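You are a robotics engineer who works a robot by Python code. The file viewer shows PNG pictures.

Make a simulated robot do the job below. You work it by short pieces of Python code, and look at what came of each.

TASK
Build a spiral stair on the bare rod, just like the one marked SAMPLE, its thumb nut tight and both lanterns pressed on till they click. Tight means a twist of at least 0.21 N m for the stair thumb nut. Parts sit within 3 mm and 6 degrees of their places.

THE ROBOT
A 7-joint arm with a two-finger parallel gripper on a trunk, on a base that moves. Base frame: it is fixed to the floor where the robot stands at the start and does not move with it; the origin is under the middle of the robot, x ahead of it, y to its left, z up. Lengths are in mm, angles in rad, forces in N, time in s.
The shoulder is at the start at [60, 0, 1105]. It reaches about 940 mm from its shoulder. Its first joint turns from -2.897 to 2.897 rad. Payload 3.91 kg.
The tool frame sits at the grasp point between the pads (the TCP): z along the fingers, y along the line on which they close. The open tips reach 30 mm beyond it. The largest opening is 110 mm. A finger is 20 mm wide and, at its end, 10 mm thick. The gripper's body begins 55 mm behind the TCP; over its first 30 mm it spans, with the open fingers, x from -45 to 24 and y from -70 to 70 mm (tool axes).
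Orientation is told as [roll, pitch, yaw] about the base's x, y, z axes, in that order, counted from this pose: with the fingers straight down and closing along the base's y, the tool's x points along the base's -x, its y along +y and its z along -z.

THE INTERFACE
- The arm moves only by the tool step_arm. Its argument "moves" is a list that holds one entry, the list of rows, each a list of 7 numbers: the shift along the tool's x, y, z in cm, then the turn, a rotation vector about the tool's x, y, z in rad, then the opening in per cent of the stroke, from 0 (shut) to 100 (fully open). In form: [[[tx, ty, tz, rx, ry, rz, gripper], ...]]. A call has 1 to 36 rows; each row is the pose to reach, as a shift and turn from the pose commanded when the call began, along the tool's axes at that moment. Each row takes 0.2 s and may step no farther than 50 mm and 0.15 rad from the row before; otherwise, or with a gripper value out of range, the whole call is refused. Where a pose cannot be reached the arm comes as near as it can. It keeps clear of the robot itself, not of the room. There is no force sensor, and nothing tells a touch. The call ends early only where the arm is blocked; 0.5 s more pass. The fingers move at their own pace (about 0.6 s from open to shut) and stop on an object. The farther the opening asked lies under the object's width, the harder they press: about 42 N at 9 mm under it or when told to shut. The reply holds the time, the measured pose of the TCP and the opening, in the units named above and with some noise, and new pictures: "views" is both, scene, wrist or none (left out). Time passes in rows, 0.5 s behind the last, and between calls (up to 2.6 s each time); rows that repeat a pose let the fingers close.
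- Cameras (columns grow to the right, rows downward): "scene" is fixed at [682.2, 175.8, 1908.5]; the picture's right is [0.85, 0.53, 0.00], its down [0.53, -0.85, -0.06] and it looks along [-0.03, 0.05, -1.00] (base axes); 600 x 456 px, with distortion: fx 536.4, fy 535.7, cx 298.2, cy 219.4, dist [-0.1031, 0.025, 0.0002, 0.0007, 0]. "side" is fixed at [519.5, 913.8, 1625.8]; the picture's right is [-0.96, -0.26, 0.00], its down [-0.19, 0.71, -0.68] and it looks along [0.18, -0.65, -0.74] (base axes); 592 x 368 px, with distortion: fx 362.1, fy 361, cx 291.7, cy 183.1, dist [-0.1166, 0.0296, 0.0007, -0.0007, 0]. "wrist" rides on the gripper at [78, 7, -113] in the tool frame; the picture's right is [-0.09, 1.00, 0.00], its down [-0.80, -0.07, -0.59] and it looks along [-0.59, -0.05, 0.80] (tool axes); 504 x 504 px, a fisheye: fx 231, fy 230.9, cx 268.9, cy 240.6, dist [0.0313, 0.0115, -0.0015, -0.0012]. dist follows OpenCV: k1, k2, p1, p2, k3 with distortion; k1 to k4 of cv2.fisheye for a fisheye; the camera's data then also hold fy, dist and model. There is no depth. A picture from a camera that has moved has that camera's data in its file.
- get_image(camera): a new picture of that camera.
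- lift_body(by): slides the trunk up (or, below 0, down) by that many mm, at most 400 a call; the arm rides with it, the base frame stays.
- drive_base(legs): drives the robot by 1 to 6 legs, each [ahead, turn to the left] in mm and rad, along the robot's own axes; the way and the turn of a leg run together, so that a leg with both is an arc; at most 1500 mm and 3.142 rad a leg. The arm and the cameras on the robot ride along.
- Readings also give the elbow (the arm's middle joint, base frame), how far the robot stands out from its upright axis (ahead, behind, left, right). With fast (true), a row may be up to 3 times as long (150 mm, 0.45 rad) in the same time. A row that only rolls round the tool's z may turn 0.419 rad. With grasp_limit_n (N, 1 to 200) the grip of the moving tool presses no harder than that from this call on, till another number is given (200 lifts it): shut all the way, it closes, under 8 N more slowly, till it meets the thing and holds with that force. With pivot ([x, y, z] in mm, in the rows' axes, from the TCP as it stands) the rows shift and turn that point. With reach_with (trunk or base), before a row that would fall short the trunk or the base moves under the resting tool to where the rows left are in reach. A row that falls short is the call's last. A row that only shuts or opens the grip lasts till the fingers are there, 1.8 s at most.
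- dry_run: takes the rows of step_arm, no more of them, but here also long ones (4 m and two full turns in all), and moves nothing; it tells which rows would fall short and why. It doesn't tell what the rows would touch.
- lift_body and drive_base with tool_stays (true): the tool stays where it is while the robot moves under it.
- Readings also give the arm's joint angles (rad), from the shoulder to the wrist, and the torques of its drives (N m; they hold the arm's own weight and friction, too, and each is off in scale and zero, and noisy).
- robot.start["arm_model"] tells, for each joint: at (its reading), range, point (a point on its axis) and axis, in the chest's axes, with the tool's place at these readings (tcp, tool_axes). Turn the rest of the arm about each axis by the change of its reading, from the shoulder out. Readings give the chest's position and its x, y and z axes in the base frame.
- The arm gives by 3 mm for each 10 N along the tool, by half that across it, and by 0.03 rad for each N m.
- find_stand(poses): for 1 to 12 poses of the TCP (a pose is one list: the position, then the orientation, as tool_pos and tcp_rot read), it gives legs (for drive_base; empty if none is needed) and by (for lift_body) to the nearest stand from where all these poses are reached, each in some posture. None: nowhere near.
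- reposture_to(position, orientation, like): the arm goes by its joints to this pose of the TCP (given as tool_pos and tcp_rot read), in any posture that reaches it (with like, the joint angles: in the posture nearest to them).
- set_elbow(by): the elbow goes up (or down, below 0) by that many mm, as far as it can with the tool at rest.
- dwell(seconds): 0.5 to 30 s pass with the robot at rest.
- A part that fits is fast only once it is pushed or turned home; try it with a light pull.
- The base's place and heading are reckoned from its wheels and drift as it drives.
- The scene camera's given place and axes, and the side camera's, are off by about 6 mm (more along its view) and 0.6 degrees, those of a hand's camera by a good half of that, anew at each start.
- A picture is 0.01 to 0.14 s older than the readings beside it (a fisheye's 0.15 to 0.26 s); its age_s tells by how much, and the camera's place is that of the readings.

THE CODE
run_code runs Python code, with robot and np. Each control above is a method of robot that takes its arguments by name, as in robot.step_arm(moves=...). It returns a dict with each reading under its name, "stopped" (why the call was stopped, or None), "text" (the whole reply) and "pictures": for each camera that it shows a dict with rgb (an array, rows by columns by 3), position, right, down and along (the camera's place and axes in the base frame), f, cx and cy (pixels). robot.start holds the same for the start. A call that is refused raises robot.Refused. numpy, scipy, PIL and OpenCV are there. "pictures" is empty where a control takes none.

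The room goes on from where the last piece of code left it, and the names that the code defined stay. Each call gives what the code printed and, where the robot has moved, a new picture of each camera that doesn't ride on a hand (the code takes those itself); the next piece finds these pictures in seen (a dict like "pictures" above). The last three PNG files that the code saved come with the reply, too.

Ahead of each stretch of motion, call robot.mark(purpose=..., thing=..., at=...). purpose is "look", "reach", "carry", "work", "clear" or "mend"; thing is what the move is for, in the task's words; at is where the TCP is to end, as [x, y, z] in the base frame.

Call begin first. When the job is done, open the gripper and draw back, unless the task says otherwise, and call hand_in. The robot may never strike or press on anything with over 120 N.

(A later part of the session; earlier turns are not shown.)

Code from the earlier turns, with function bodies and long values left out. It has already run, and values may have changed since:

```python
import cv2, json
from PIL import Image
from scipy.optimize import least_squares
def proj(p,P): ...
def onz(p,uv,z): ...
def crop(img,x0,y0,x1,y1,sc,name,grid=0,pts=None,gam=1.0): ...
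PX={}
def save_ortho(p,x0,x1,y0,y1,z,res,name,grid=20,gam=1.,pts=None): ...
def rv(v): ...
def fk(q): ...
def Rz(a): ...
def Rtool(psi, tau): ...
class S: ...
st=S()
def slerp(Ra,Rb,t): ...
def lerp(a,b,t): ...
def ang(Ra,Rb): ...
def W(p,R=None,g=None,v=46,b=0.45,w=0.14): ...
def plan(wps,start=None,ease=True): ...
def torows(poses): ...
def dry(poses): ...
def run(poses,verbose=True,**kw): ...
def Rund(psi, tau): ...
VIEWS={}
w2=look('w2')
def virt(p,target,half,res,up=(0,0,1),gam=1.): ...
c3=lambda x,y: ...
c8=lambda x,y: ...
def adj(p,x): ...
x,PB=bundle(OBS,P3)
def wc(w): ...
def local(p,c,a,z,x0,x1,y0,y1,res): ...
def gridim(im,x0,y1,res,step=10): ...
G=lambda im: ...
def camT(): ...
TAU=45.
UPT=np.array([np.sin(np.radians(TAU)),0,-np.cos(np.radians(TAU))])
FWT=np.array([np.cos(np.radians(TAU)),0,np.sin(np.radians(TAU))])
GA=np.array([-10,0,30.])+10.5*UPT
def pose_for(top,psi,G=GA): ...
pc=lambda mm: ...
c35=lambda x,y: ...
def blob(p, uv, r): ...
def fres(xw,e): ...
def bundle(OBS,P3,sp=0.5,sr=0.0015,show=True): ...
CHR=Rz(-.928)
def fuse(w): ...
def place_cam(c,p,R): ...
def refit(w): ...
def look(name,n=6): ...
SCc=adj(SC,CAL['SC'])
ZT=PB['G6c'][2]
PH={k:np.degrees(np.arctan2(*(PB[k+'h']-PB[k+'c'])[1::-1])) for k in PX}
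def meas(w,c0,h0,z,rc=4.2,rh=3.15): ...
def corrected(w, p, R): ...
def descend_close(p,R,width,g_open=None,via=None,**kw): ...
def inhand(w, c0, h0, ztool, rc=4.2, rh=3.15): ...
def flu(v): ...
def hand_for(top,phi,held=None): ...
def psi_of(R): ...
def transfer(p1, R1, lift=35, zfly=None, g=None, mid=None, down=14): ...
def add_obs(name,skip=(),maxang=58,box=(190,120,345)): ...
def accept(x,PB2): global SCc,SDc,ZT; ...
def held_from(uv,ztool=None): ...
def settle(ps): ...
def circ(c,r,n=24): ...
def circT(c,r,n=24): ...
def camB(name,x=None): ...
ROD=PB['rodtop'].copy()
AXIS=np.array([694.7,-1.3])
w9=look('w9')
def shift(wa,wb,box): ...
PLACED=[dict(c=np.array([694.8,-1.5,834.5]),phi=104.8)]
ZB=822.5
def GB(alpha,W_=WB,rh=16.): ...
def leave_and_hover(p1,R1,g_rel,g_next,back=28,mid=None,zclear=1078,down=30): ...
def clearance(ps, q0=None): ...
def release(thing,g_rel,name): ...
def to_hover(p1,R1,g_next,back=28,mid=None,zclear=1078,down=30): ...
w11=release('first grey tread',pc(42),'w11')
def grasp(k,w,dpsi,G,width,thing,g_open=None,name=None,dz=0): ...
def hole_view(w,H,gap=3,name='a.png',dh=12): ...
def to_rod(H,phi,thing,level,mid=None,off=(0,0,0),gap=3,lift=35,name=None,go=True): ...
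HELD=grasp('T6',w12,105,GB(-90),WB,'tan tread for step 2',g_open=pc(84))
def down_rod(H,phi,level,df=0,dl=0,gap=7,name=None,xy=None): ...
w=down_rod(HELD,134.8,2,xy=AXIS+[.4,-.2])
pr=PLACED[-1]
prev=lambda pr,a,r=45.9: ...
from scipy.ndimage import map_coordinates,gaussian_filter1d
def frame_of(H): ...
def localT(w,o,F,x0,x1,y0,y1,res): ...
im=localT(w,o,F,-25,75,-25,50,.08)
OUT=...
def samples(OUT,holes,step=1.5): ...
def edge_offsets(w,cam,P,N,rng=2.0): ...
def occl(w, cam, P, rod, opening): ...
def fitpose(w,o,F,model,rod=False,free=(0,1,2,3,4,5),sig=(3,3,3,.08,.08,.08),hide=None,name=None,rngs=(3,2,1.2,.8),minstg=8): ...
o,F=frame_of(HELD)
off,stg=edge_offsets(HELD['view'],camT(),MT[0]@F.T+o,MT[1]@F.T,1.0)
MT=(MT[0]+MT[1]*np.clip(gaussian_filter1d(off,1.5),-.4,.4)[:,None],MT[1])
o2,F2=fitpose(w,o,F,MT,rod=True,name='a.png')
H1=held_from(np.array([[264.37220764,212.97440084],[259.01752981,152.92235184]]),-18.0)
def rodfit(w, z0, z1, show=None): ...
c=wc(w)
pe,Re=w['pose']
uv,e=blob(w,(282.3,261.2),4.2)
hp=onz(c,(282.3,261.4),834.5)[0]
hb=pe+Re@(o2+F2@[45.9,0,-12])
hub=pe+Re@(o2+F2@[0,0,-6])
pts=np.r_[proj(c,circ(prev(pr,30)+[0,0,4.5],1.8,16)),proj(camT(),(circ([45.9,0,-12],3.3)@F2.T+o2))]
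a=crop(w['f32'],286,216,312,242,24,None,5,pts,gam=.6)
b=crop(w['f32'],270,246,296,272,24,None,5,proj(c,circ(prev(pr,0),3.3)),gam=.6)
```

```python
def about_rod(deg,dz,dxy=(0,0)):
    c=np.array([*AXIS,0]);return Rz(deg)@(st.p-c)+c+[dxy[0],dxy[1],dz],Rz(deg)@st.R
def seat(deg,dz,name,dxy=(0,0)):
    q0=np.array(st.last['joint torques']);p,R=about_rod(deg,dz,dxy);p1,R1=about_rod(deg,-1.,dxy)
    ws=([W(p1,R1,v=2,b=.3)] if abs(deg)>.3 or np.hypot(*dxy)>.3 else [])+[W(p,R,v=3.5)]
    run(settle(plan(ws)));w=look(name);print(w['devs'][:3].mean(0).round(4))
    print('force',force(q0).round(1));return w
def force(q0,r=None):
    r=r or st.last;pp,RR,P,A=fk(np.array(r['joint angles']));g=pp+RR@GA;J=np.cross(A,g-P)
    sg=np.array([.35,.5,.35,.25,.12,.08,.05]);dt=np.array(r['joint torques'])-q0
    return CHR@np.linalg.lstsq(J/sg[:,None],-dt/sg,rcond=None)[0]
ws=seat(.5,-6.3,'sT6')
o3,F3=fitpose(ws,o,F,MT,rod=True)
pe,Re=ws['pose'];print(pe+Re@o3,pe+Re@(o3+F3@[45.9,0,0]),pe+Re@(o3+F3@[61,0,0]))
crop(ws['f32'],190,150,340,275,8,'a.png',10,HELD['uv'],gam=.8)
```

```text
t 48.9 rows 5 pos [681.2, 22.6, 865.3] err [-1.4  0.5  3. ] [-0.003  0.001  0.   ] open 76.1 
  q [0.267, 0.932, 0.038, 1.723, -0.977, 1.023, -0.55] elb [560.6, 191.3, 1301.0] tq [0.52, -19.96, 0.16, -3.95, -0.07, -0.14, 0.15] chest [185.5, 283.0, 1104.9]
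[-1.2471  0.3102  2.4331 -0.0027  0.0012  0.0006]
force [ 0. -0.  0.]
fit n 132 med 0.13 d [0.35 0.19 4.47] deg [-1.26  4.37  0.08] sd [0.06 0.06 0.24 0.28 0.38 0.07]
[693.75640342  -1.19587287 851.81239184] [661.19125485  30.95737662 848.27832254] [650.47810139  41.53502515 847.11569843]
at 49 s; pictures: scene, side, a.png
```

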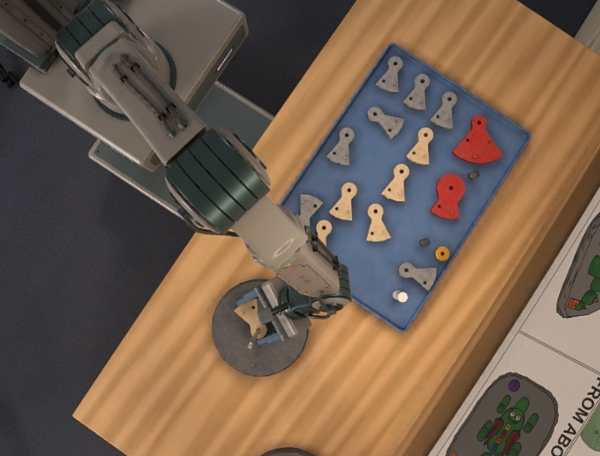

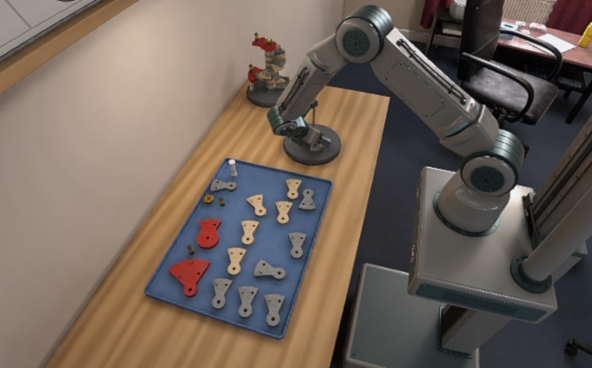

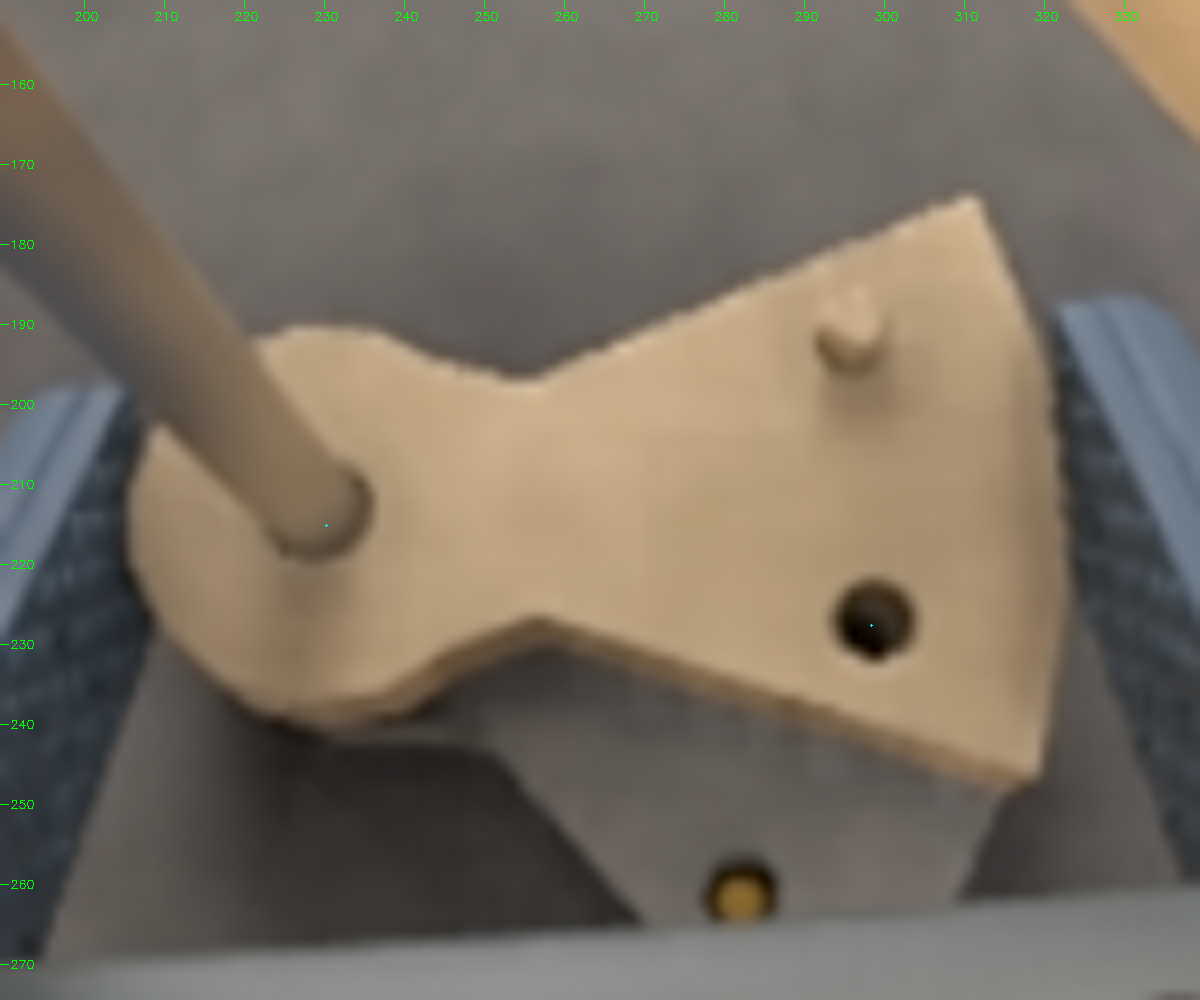

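```python
def force(q0,r=None):
    r=r or st.last;pp,RR,P,A=fk(np.array(r['joint angles']));g=pp+RR@GA;J=np.cross(A,g-P)/1000
    sg=np.array([.35,.5,.35,.25,.12,.08,.05]);dt=np.array(r['joint torques'])-q0
    return CHR@np.linalg.lstsq(J/sg[:,None],-dt/sg,rcond=None)[0]
print(force(np.array(w['rd']['joint torques'])))
wr=release('tan tread for step 2',pc(87),'xT6')
def placed_fit(w,level,phi,model=None,free=(0,1,2,3,4,5),name=None,hide=None,**kw):
    pe,Re=w['pose'];c=np.array([*AXIS,ZB+12*level]);o=Re.T@(c-pe);F=Re.T@Rz(phi)
    oo,FF=fitpose(w,o,F,model or MT,rod=True,free=free,name=name,hide=hide,**kw);Fw=Re@FF
    out=dict(c=pe+Re@oo,phi=np.degrees(np.arctan2(Fw[1,0],Fw[0,0]))%360);print('placed',out);return out
placed_fit(wr,2,135,name='a.png');pl=placed_fit(wr,2,135,free=(0,1,5))
placed_fit(w11,1,105);placed_fit(w11,1,105,free=(0,1,5))
```

```text
[ 0.70056326 -0.40839704  4.61708847]
t 50.6 rows 5 pos [683.4, 22.7, 877.2] err [0.8 0.6 0.9] [-0.003 -0.001 -0.   ] open 87.3 
  q [0.267, 0.906, 0.038, 1.731, -0.969, 1.031, -0.564] elb [554.6, 192.5, 1311.6] tq [0.25, -23.0, -0.53, -4.44, -0.42, 0.83, 0.03] chest [185.9, 282.9, 1104.8]
fit n 132 med 0.16 d [ 0.28 -0.53  6.84] deg [-1.55  4.01  0.37] sd [0.06 0.06 0.23 0.31 0.38 0.08]
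placed {'c': array([694.87290448,  -0.72436232, 853.34204809]), 'phi': np.float64(135.3147706689407)}
fit n 104 med 0.26 d [0.19 0.83 0.  ] deg [ 0.    0.   -0.54] sd [0.04 0.06 0.09]
placed {'c': array([693.9787194 ,  -1.75775112, 846.5       ]), 'phi': np.float64(134.46264221262726)}
fit n 108 med 0.19 d [-1.    0.67  1.38] deg [-0.92 -0.27  0.11] sd [0.11 0.05 0.43 0.36 0.33 0.08]
placed {'c': array([694.30622944,  -2.43633729, 835.87517445]), 'phi': np.float64(105.11360302129891)}
fit n 104 med 0.26 d [-0.52  0.77  0.  ] deg [0.  0.  0.1] sd [0.06 0.04 0.07]
placed {'c': array([694.09106757,  -2.00462615, 834.5       ]), 'phi': np.float64(105.09917368107963)}
at 51 s; pictures: scene, side, a.png
```

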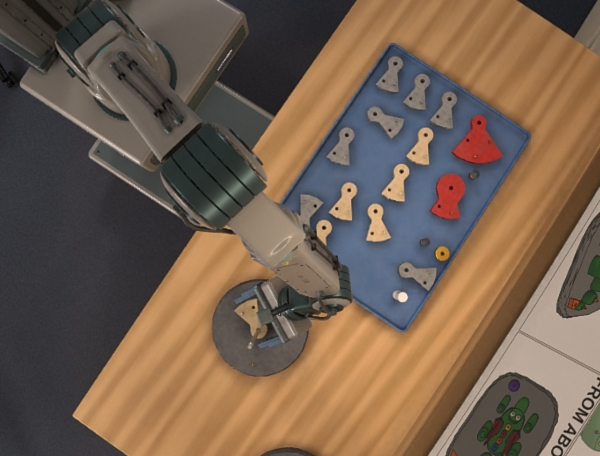

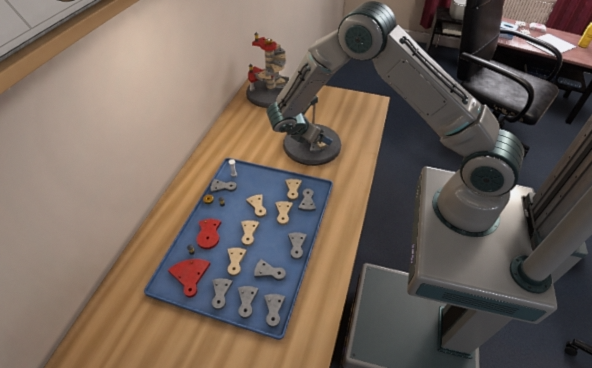

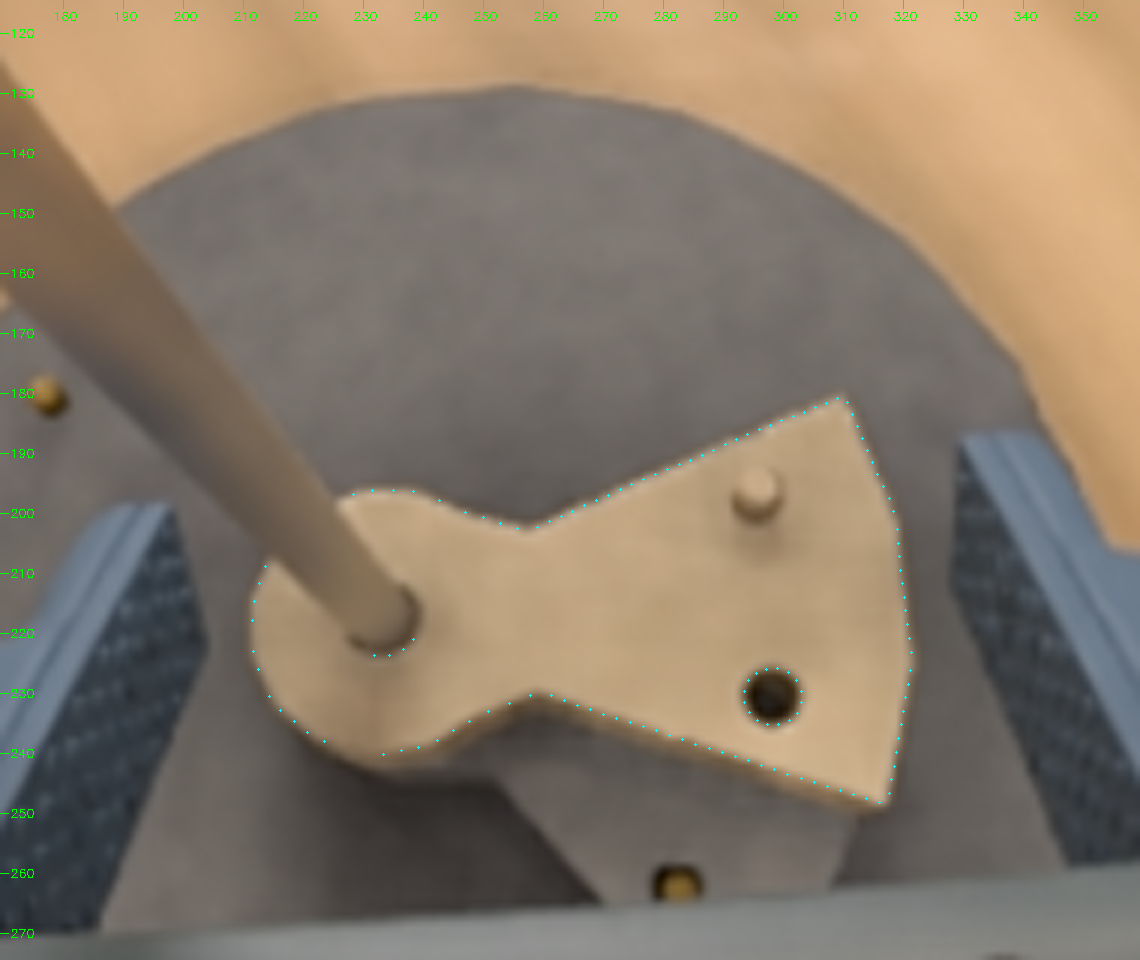

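```python
q0=np.array(st.last['joint torques'])
cz=(st.p+st.R@[-10,0,30])[2];print(cz)
up=st.p+[0,0,858-cz];dn=st.p+[0,0,844.3-cz]
robot.mark(purpose='mend',thing='tan tread for step 2, cocked on the rod',at=[float(v) for v in dn])
ps=plan([W(up,v=6)]);ps+=[(up,st.R,pc(57))]*2;ps+=settle(plan([W(dn,v=3.5)],start=ps[-1]))
run(ps);wm=look('mT6');print(wm['devs'][:3].mean(0).round(4),force(q0))
pe,Re=wm['pose'];print('corner z',(pe+Re@[-10,0,30])[2])
placed_fit(wm,2,135,name='a.png');
```

```text
848.0482881974943
t 53.4 rows 11 pos [683.4, 20.5, 873.5] err [ 0.8 -1.6  0.9] [-0.005 -0.002  0.001] open 57.2 
  q [0.265, 0.913, 0.035, 1.728, -0.969, 1.028, -0.56] elb [556.6, 193.3, 1308.6] tq [-0.1, -20.66, -0.7, -3.97, -0.38, 0.27, 0.14] chest [185.7, 282.9, 1104.9]
[ 0.4046 -0.7666  0.9281 -0.0047 -0.0019  0.    ] [-0.41609597  0.8557461   4.13068726]
corner z 845.0814120627042
fit n 92 med 0.12 d [-0.88  0.24 -0.88] deg [-0.96  0.02  0.68] sd [0.05 0.1  0.4  0.49 0.56 0.1 ]
placed {'c': array([695.14947194,  -2.09394575, 845.62308793]), 'phi': np.float64(135.68043602801205)}
at 53 s; pictures: scene, side, a.png
```

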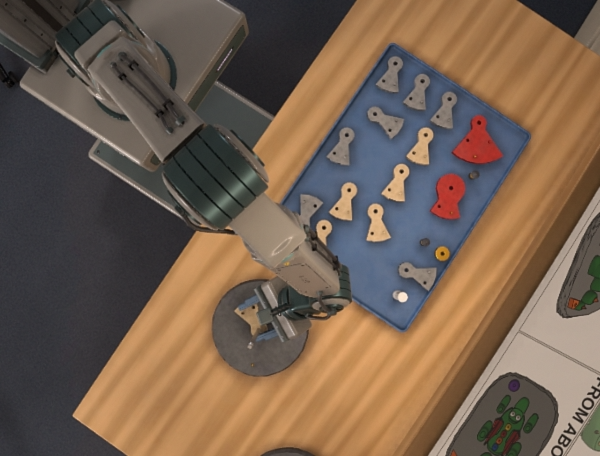

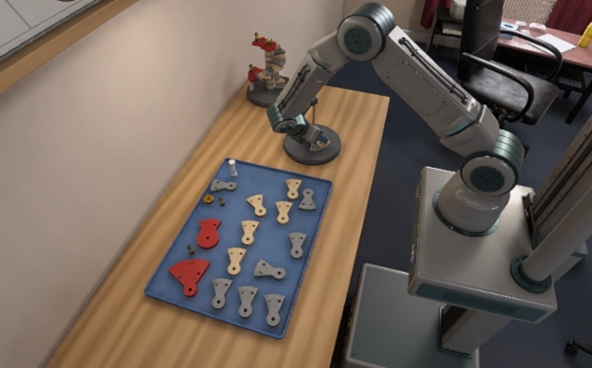

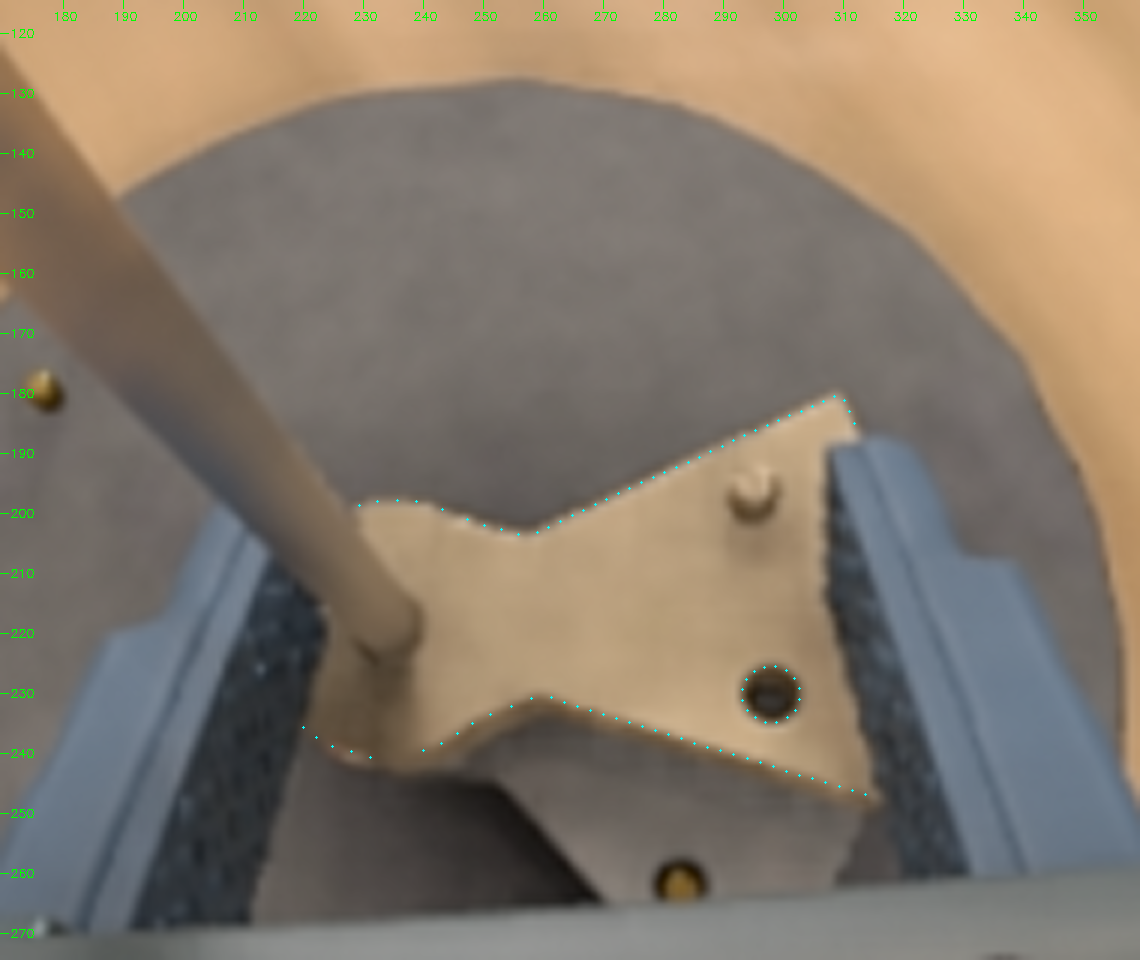

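```python
PLACED.append(dict(c=np.array([694.8,-1.4,845.8]),phi=135.5));ZB=822.0
a=gridim(local(camB('w4'),PB['G5c'],0,ZT-12,-50,30,-70,30,.12),-50,30,.12,5)
b=gridim(local(camB('w1'),PB['G5c'],0,ZT-12,-50,30,-70,30,.12),-50,30,.12,5)
Image.fromarray(np.hstack([a,b])).save('a.png')
print(camB('w4')['position']-PB['G5c'],camB('w1')['position']-PB['G5c'])
save_ortho(SCc,590,970,150,670,ZT,.4,'b.png');
for k in PX: print(k,PB[k+'c'].round(1),round(PH[k],1))
```

```text
[ 55.57958294  35.37434821 193.07363492] [-147.72502557    4.31474702  338.87860454]
G1 [641.9 613.8 817.3] -92.0
G2 [709.6 611.6 817.4] -92.1
G3 [777.6 609.2 817.4] -92.2
G4 [661.8 497.6 817.4] -16.2
G5 [635.3 428.5 817.4] -92.0
G6 [703.3 426.1 817.4] -91.9
G7 [655.3 222.8 817.4] 86.4
G8 [885.  256.  817.3] -2.9
T1 [774.3 516.4 817.4] -92.2
T2 [771.1 423.8 817.3] -92.0
T3 [700.1 333.3 817.4] -92.0
T4 [768.5 324.9 817.4] -67.2
T5 [696.9 240.4 817.3] -92.0
T6 [835.2 216.5 817.3] 157.5
L [856.1 599.6 817.3] -92.1
R [875.9 449.2 817.3] -91.9
at 53 s; pictures: a.png, b.png
```

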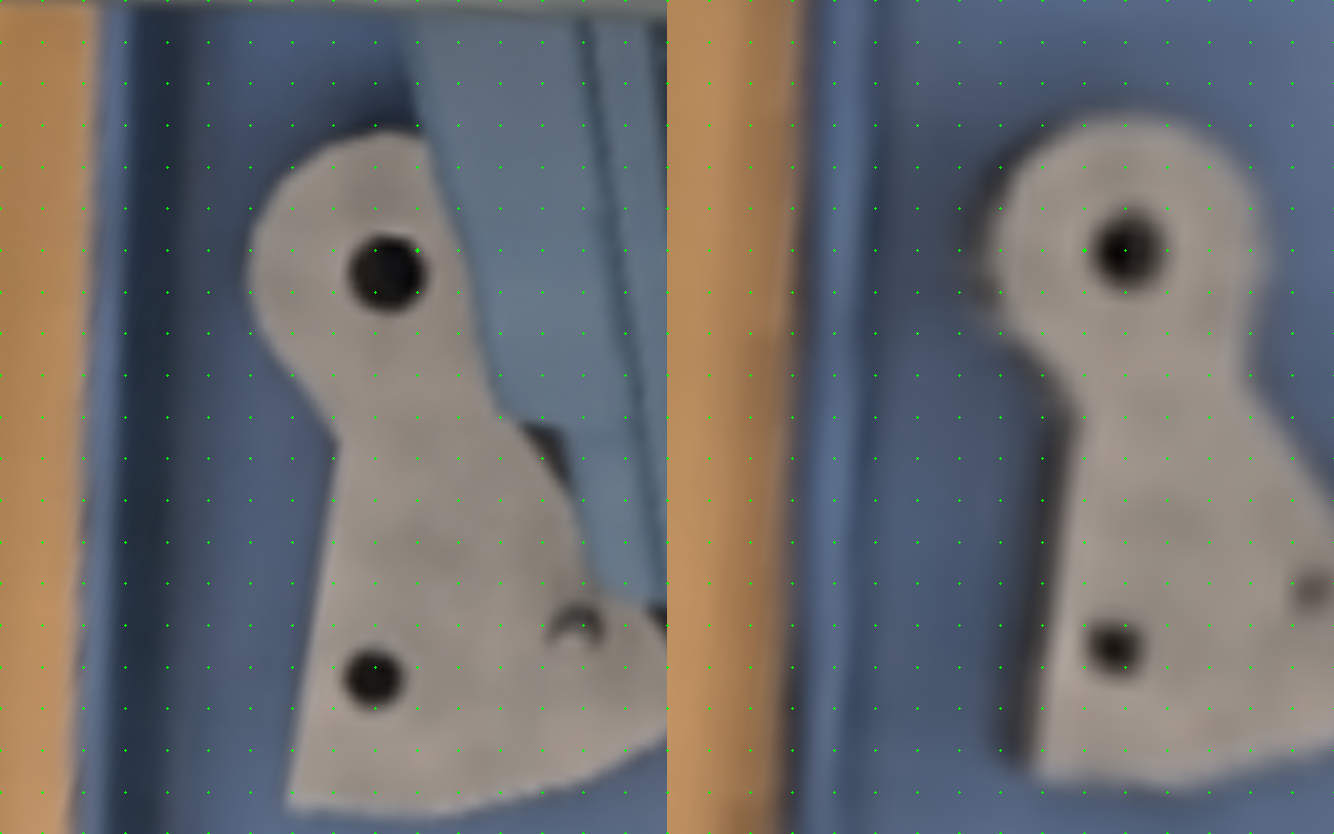

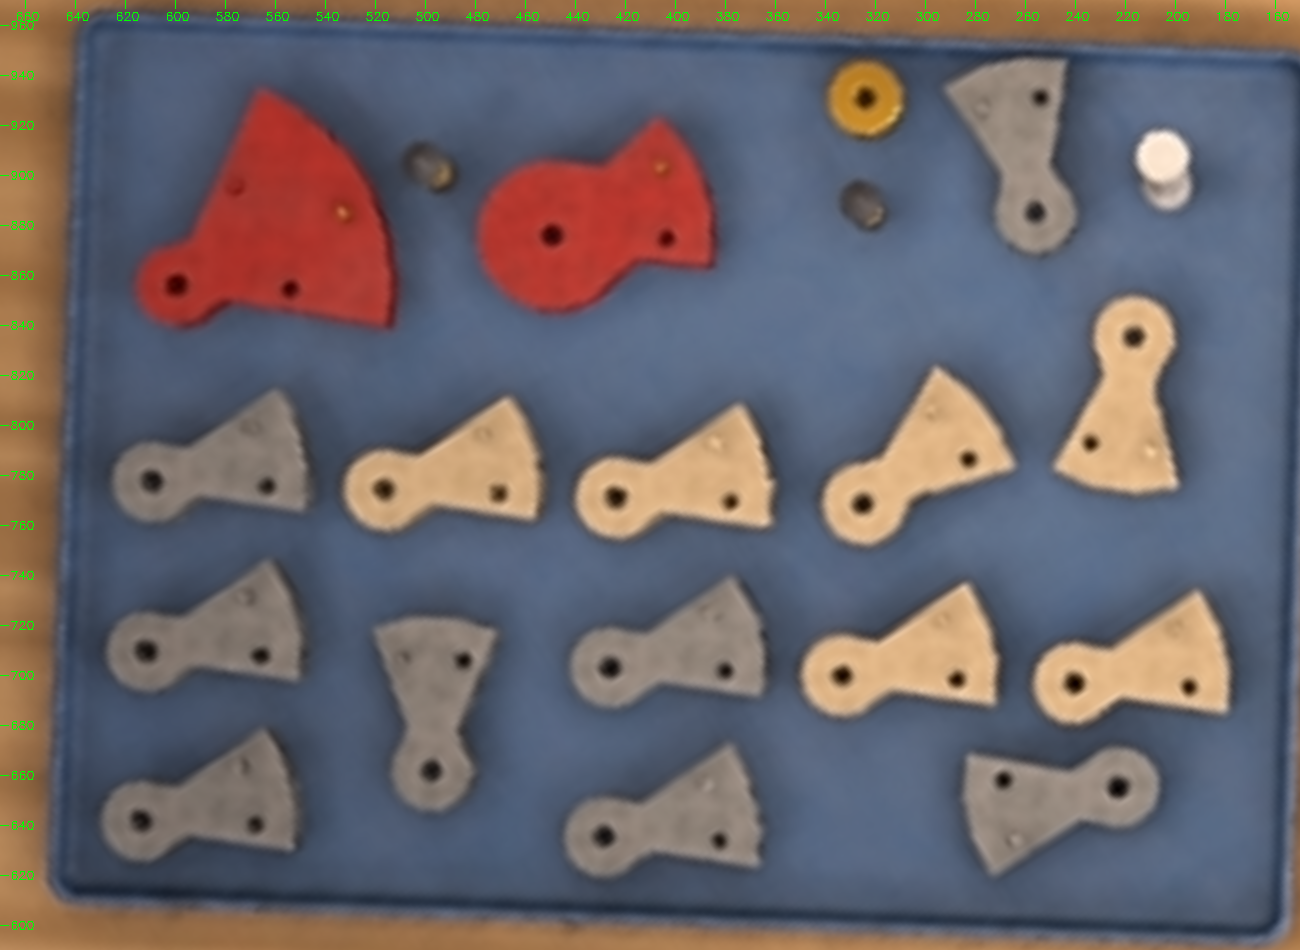

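```python
from matplotlib.path import Path
```

```text
Traceback (most recent call last):
  File "code40", line 2, in <module>
    from matplotlib.path import Path
ModuleNotFoundError: No module named 'matplotlib'
at 53 s; pictures: none, as the robot has not moved
```

```python
def poly(k): return (OUT@Rz(PH[k])[:2,:2].T+PB[k+'c'][:2]).astype(np.float32)
def fingerpts(c,psi,half,side,back=0,lat=0):
    f=np.array([np.cos(np.radians(psi)),np.sin(np.radians(psi))]);l=np.array([-f[1],f[0]])
    return np.array([c[:2]+f*(a-back)+l*(lat+side*(half+b)) for a in np.linspace(-10.5,10.5,15) for b in np.linspace(0,9.7,5)])
def mind(pts,pl): return min(-cv2.pointPolygonTest(pl,(float(a),float(b)),True) for a,b in pts)
for k,o_ in(('T5','G7'),('G7','T5')):
  for back in(0,2,4):
    row=[]
    for al in(0,10,15,20,25,30):
        psi=PH[k]+15-al
        own=min(mind(fingerpts(PB[k+'c'],psi,16.3,s,back),poly(k)) for s in(1,-1))
        oth=min(mind(fingerpts(PB[k+'c'],psi,18.8,s,back),poly(o_)) for s in(1,-1))
        row.append((al,round(own,1),round(oth,1)))
    print(k,back,row)
```

```text
T5 0 [(0, 0.1, -0.2), (10, 0.1, -1.2), (15, 0.2, -0.9), (20, 0.1, 0.2), (25, 0.2, 1.5), (30, -0.8, 2.7)]
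T5 2 [(0, 0.2, -0.1), (10, 0.1, -0.5), (15, 0.1, 0.5), (20, 0.1, 1.7), (25, 0.2, 2.9), (30, -0.5, 4.1)]
T5 4 [(0, 0.2, 0.1), (10, 0.2, 0.7), (15, 0.2, 1.8), (20, 0.2, 3.2), (25, 0.2, 4.2), (30, -0.2, 5.5)]
G7 0 [(0, 0.1, -0.5), (10, 0.1, -1.2), (15, 0.2, -0.6), (20, 0.1, 0.7), (25, 0.2, 2.1), (30, -0.8, 3.3)]
G7 2 [(0, 0.2, -0.3), (10, 0.1, -0.3), (15, 0.1, 0.9), (20, 0.1, 2.2), (25, 0.2, 3.5), (30, -0.5, 4.8)]
G7 4 [(0, 0.2, 0.0), (10, 0.2, 1.0), (15, 0.2, 2.3), (20, 0.2, 3.7), (25, 0.2, 4.9), (30, -0.2, 6.3)]
at 53 s; pictures: none, as the robot has not moved
```

```python
def GAb(back=0,lat=0): return GA+back*FWT+lat*np.array([0,1,0])   # hub sits 'back' ahead of the finger corner; lat>0: hub right of the centre
def side_hover(p1,R1,g_next,back=55,rise=45,g_rise=None,down=30,arc=25,mid=None):
    f=st.R@FWT; a0=psi_of(st.R);a1=psi_of(R1)
    if a0>335:a0-=360
    if a1>335 and a0<180:a1-=360
    A=st.p-back*f+[0,0,rise];B=p1+[0,0,down]
    m=(A+B)/2 if mid is None else np.array(mid,float)
    if mid is None or mid[2]==0: m[2]=max(A[2],B[2])+arc
    return settle(plan([W(A,None,g_rise,b=20),W(m,Rtool((a0+a1)/2,TAU),g_next),W(B,R1,b=15),W(p1,R1,v=20)]))
def hover(k,dpsi,thing,G=None,low=True,g=39,h=35,go=True,**kw):
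    G=GA if G is None else G
    p,R=pose_for(PB[k+'c']+[0,0,h],PH[k]+dpsi,G)
    ps=(side_hover if low else to_hover)(p,R,pc(g),**kw);print(len(ps),dry(ps),clearance(ps))
    if not go: return ps
    robot.mark(purpose='reach',thing=thing,at=[float(v) for v in p-[0,0,h]])
    run(ps);w=look('h'+k)
    crop(w['f32'],150,110,390,280,4,'a.png',20,proj(wc(w),[PB[k+'c'],PB[k+'h']]));return w
robot.mark(purpose='clear',thing='tan tread for step 2',at=[float(v) for v in st.p+[0,0,12]])
run(plan([W(st.p+[0,0,12],None,pc(66),v=8)]));wr=look('x2T6')
placed_fit(wr,2,135.5,name='b.png');pl=placed_fit(wr,2,135.5,free=(0,1,5))
wh=hover('G2',30,'grey tread for step 3')
```

```text
t 54.8 rows 3 pos [683.1, 22.0, 885.2] err [ 0.5 -0.1  0.6] [0.    0.002 0.001] open 66.2 
  q [0.271, 0.89, 0.04, 1.73, -0.956, 1.042, -0.586] elb [553.4, 194.8, 1315.8] tq [0.18, -22.41, -0.68, -4.6, -0.41, 0.76, 0.05] chest [185.9, 282.8, 1104.8]
fit n 112 med 0.13 d [-0.22  0.58  0.38] deg [-0.91  0.05  0.15] sd [0.05 0.07 0.26 0.43 0.52 0.09]
placed {'c': array([694.45220583,  -1.86417272, 846.37608307]), 'phi': np.float64(135.6537617984097)}
fit n 112 med 0.12 d [-0.22  0.61  0.  ] deg [0.   0.   0.16] sd [0.04 0.05 0.07]
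placed {'c': array([694.42893298,  -1.88992714, 846.        ]), 'phi': np.float64(135.66302011302648)}
17 every row is in reach ('forearm 182 body 41 fingers 13 ikerr 0.0', array([-0.86,  1.07,  0.05,  1.35, -0.82,  1.23, -0.69]))
t 58.5 rows 17 pos [701.7, 624.0, 872.5] err [-1.2 -0.1  2.4] [-0.003 -0.001 -0.002] open 39.3 
  q [-0.663, 1.107, 0.387, 1.354, -1.075, 1.395, -0.567] elb [522.6, 507.7, 1244.0] tq [0.05, -25.51, 2.09, -4.82, -0.53, 0.65, 0.13] chest [185.9, 282.3, 1103.3]
at 59 s; pictures: scene, side, b.png, a.png
```

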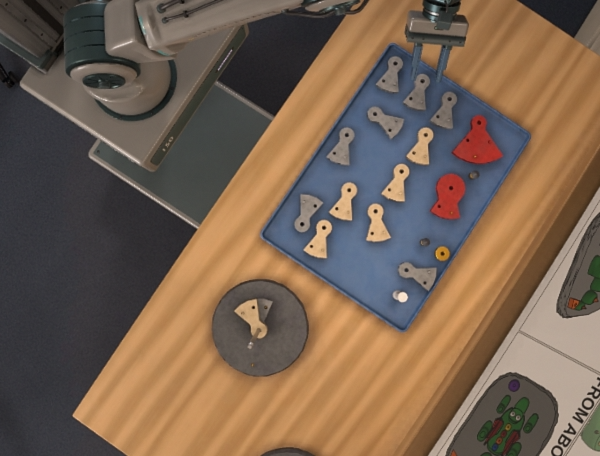

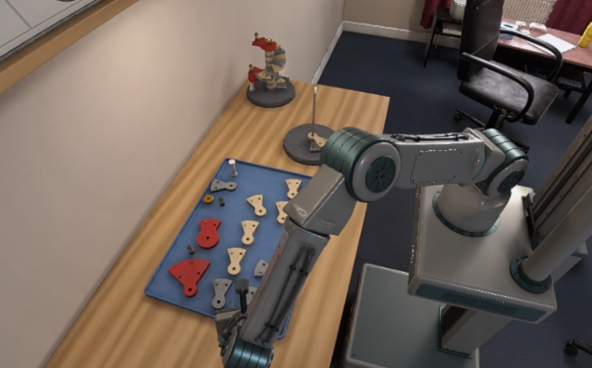

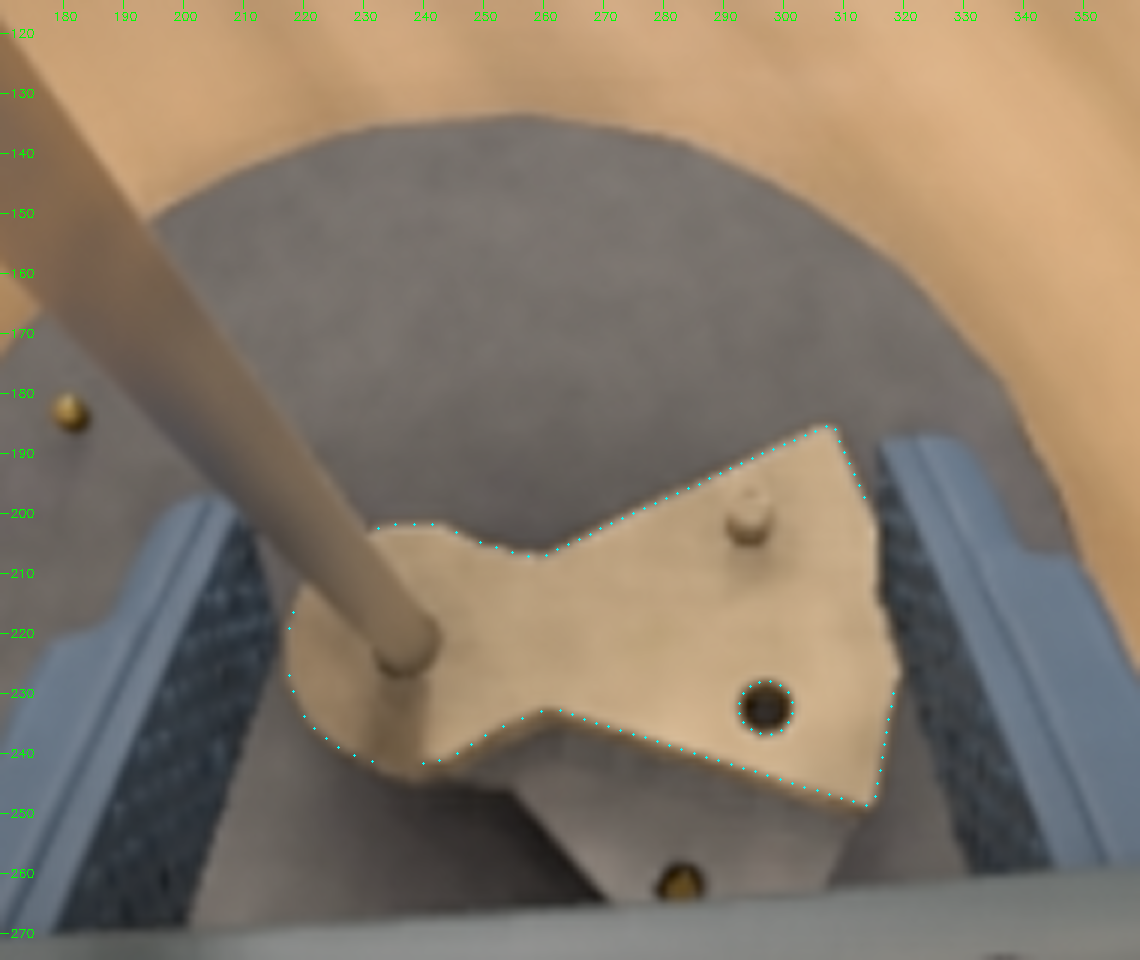

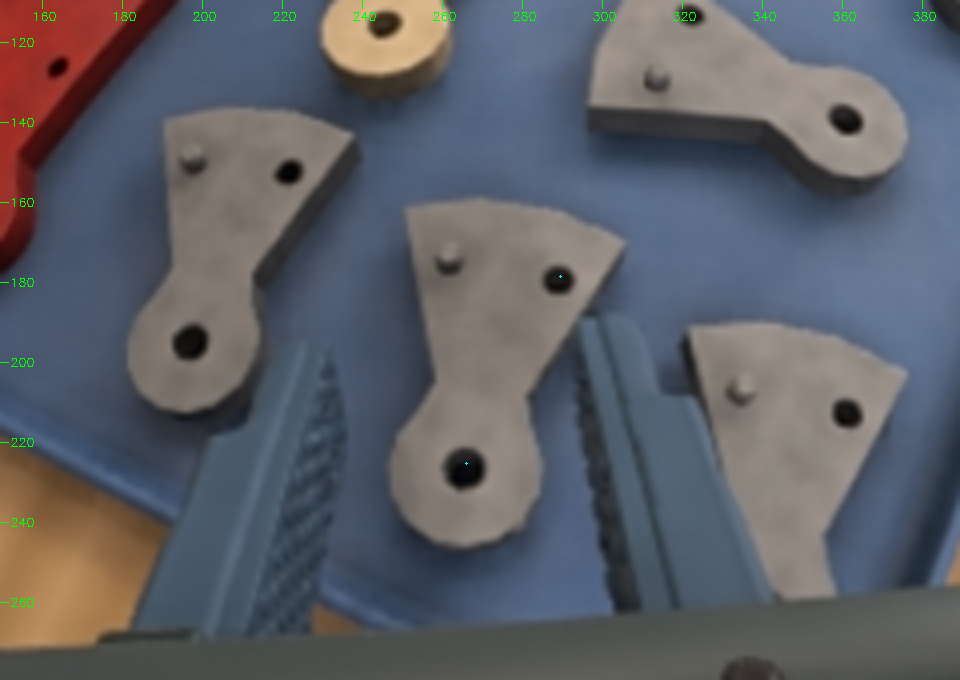

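```python
PLACED[-1]['phi']=135.66
def hole_view(w,H,gap=3,name='a.png',dh=12):
    u,v=H['uv'][0].round().astype(int)
    pts=np.r_[proj(camT(),circT(H['c'],4.3)),proj(camT(),circT(H['c']-(dh+gap)*UPT,3.1,36))]
    a=crop(w['f32'],u-14,v-13,u+16,v+17,20,None,5,pts,gam=.7)
    b=crop(w['f32'],165,115,365,275,3.75,None,20,np.r_[H['uv'],proj(wc(w),[ROD,[*AXIS,ZB]])],gam=.8)
    Image.fromarray(np.hstack([a,b[:600]])).save(name)
add_obs('hG2')
HELD=grasp('G2',wh,30,GA,32,'grey tread for step 3')
crop(HELD['view']['f32'],190,120,340,275,5,'b.png',10,HELD['uv'],gam=.8)
w=to_rod(HELD,165.4,'grey tread for step 3',3,mid=[700,280,0])
```

```text
seen [709.38 612.79 817.37] 45.87 -91.9
t 60.1 rows 6 pos [704.6, 624.7, 835.7] err [ 1.  -1.4  1.3] [-0.002  0.002  0.002] open 30.3 
  q [-0.679, 1.18, 0.367, 1.316, -1.094, 1.361, -0.55] elb [524.6, 515.1, 1214.0] tq [0.31, -26.32, 1.88, -4.4, -0.47, 0.7, 0.08] chest [185.9, 282.3, 1103.3]
plane from scale -17.46 from arm -18.05
expected [ 12.7   -1.02 -18.05] [ 52.41 -23.99 -18.16] held [ 14.45  -0.25 -17.75] [ 53.86 -23.96 -17.75] corner z 1.767209658592833
20 every row is in reach ('forearm 235 body 87 fingers 10 ikerr 0.0', array([ 0.21,  0.88, -0.29,  1.14, -0.3 ,  1.74, -0.73]))
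t 64.4 rows 20 pos [709.4, 3.0, 1065.3] err [ 0.8  0.4 -0.1] [-0.     0.004  0.001] open 30.3 
  q [0.351, 0.867, -0.012, 1.134, -0.459, 1.784, -0.616] elb [535.4, 167.6, 1322.3] tq [-0.25, -24.65, -0.83, -6.42, -0.65, 0.71, 0.08] chest [185.7, 282.7, 1104.8]
[ 0.716   0.3837 -0.2467 -0.0006  0.0042  0.0032]
hub at [ 695.2    -1.07 1047.51] peg hole shift [-0.17 -0.31]
at 64 s; pictures: scene, side, b.png, a.png
```

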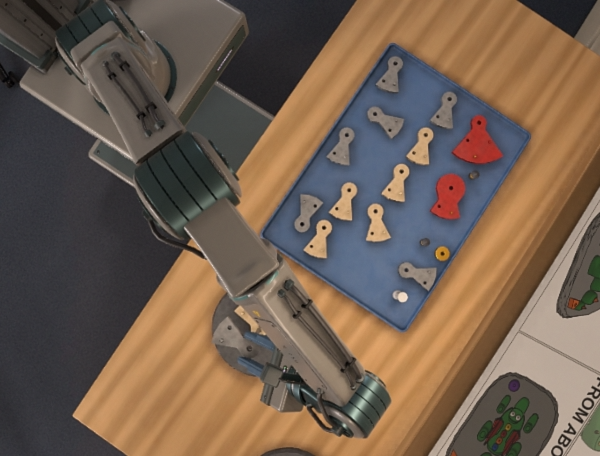

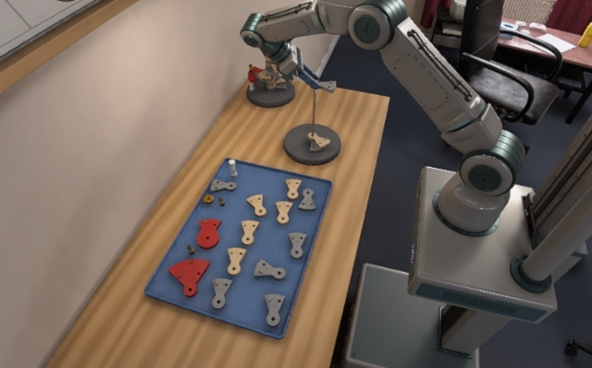

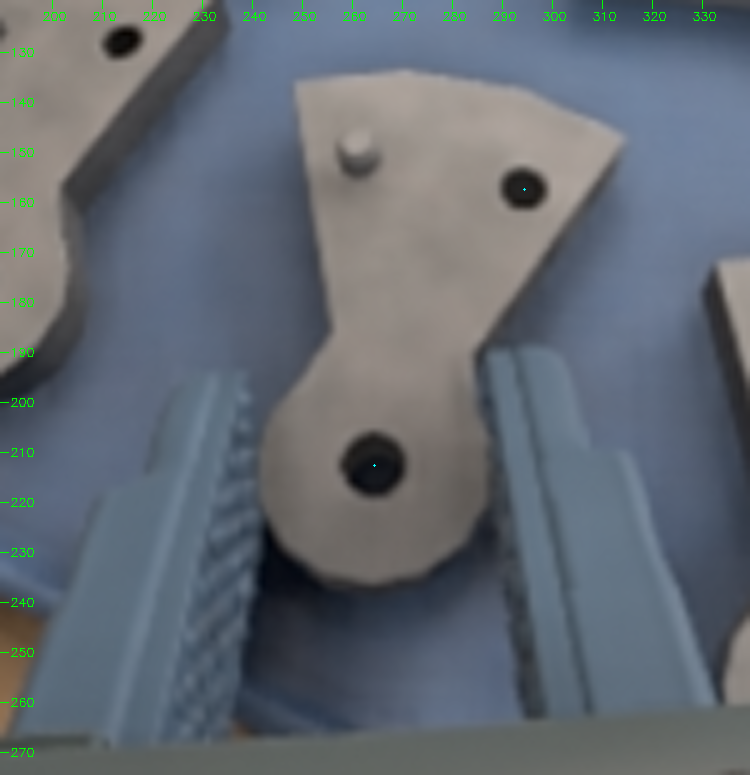

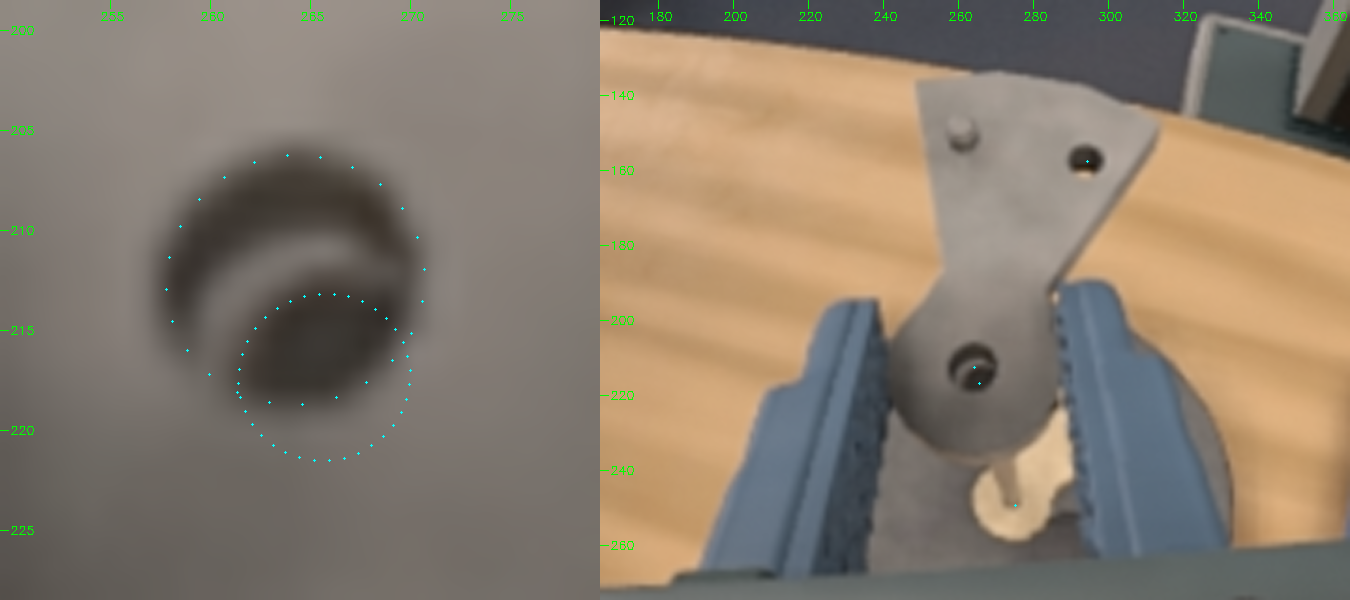

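```python
def down_rod(H,phi,level,df=0,dl=0,gap=7,name=None,v=22,keep=.7):
    d=df*(st.R@FWT)+dl*(st.R@[0,-1,0]); A=st.p+d
    xy=AXIS+keep*((A+st.R@H['c'])[:2]-AXIS)
    p,R=hand_for([xy[0],xy[1],ZB+12*level+gap-1.0],phi,H)
    ws=[W(A+[0,0,-.8],v=3,b=.3)] if np.linalg.norm(d)>.7 else []
    if A[2]-p[2]>40: ws+=[W(A+[0,0,-10],v=5,b=.2),W(A+[0,0,-26],v=14,b=.2),W(p,R,v=v)]
    else: ws+=[W(A+[0,0,-8],v=5,b=.2),W(p,R,v=8)]
    ps=settle(plan(ws));print(len(ps),clearance(ps))
    run(ps);w=look(name or 'd'+H['k']);print(w['devs'][:3].mean(0).round(4))
    pe,Re=w['pose'];print('hub at',(pe+Re@H['c']).round(2),'hole at',(pe+Re@H['h']).round(2))
    return w
def check_pre(w,H,level,model=None,step=30,name='a.png',pmodel=None):
    model=model or MT;o,F=frame_of(H)
    print('held 6dof:',end=' ');fitpose(w,o,F,model,rod=True,name='b.png')
    print('held flat:',end=' ');o2,F2=fitpose(w,o,F,model,rod=True,free=(0,1,5))
    pe,Re=w['pose'];pr=PLACED[-1];c=wc(w)
    Fw=Re@F2;print('held phi',np.degrees(np.arctan2(Fw[1,0],Fw[0,0]))%360,'hub',(pe+Re@o2).round(2),'hole',(pe+Re@(o2+F2@[45.9,0,0])).round(2))
    outl=cv2.convexHull(np.zeros((3,2),np.float32))
    cam=camT();hp=[proj(cam,np.c_[H.get('out',OUT),np.full(len(H.get('out',OUT)),z)]@F2.T+o2).astype(np.float32) for z in(0,-6,-12)]
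    def hide(P):
        uv=proj(cam,P);return np.array([max(cv2.pointPolygonTest(h_,(float(a),float(b)),True) for h_ in hp)>-2.5 for a,b in uv])
    try:
        print('prev:',end=' ');pl=placed_fit(w,level-1,pr['phi'],model=pmodel,free=(0,1,5),hide=hide,name=name,sig=(.5,.5,1,1,1,.02),rngs=(1.5,1.,.8))
        print('peg at',prev(pl,step).round(2),'mismatch in tread axes',((prev(pl,step)-(pe+Re@(o2+F2@[45.9,0,0])))@Fw).round(2))
    except Exception as ex: print('prev fit failed',ex)
w=down_rod(HELD,165.4,3,df=.4)
check_pre(w,HELD,3)
```

```text
13 ('forearm 130 body 15 fingers 10 ikerr 0.0', array([ 0.28,  1.14, -0.15,  1.16, -0.34,  1.49, -0.55]))
t 67.3 rows 13 pos [708.5, 3.2, 882.8] err [0.1 0.7 1. ] [ 0.001 -0.002 -0.004] open 30.3 
  q [0.367, 1.133, 0.012, 1.166, -0.457, 1.517, -0.471] elb [580.4, 145.8, 1229.8] tq [0.01, -25.68, -0.56, -5.41, -0.39, 0.75, 0.08] chest [186.0, 281.8, 1105.3]
[-0.1257  0.5562 -0.0054  0.0011 -0.0032 -0.0034]
hub at [694.4   -0.93 864.05] hole at [649.92  10.78 863.95]
held 6dof: fit n 97 med 0.12 d [ 0.45  0.69 -2.12] deg [-0.74 -0.42 -0.26] sd [0.12 0.1  0.56 0.3  0.42 0.11]
held flat: fit n 91 med 0.17 d [-0.58  0.2   0.  ] deg [0.   0.   0.06] sd [0.05 0.07 0.1 ]
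held phi 165.3125238034913 hub [694.91  -1.26 864.05] hole [650.51  10.37 863.95]
prev: fit n 50 med 0.08 d [-0.67 -0.12  0.  ] deg [0.   0.   0.02] sd [0.04 0.2  0.23]
placed {'c': array([695.25989482,  -1.68418905, 846.        ]), 'phi': np.float64(135.67834829114165)}
peg at [650.79   9.67 846.  ] mismatch in tread axes [ -0.41   0.64 -17.95]
at 67 s; pictures: scene, side, b.png, a.png
```

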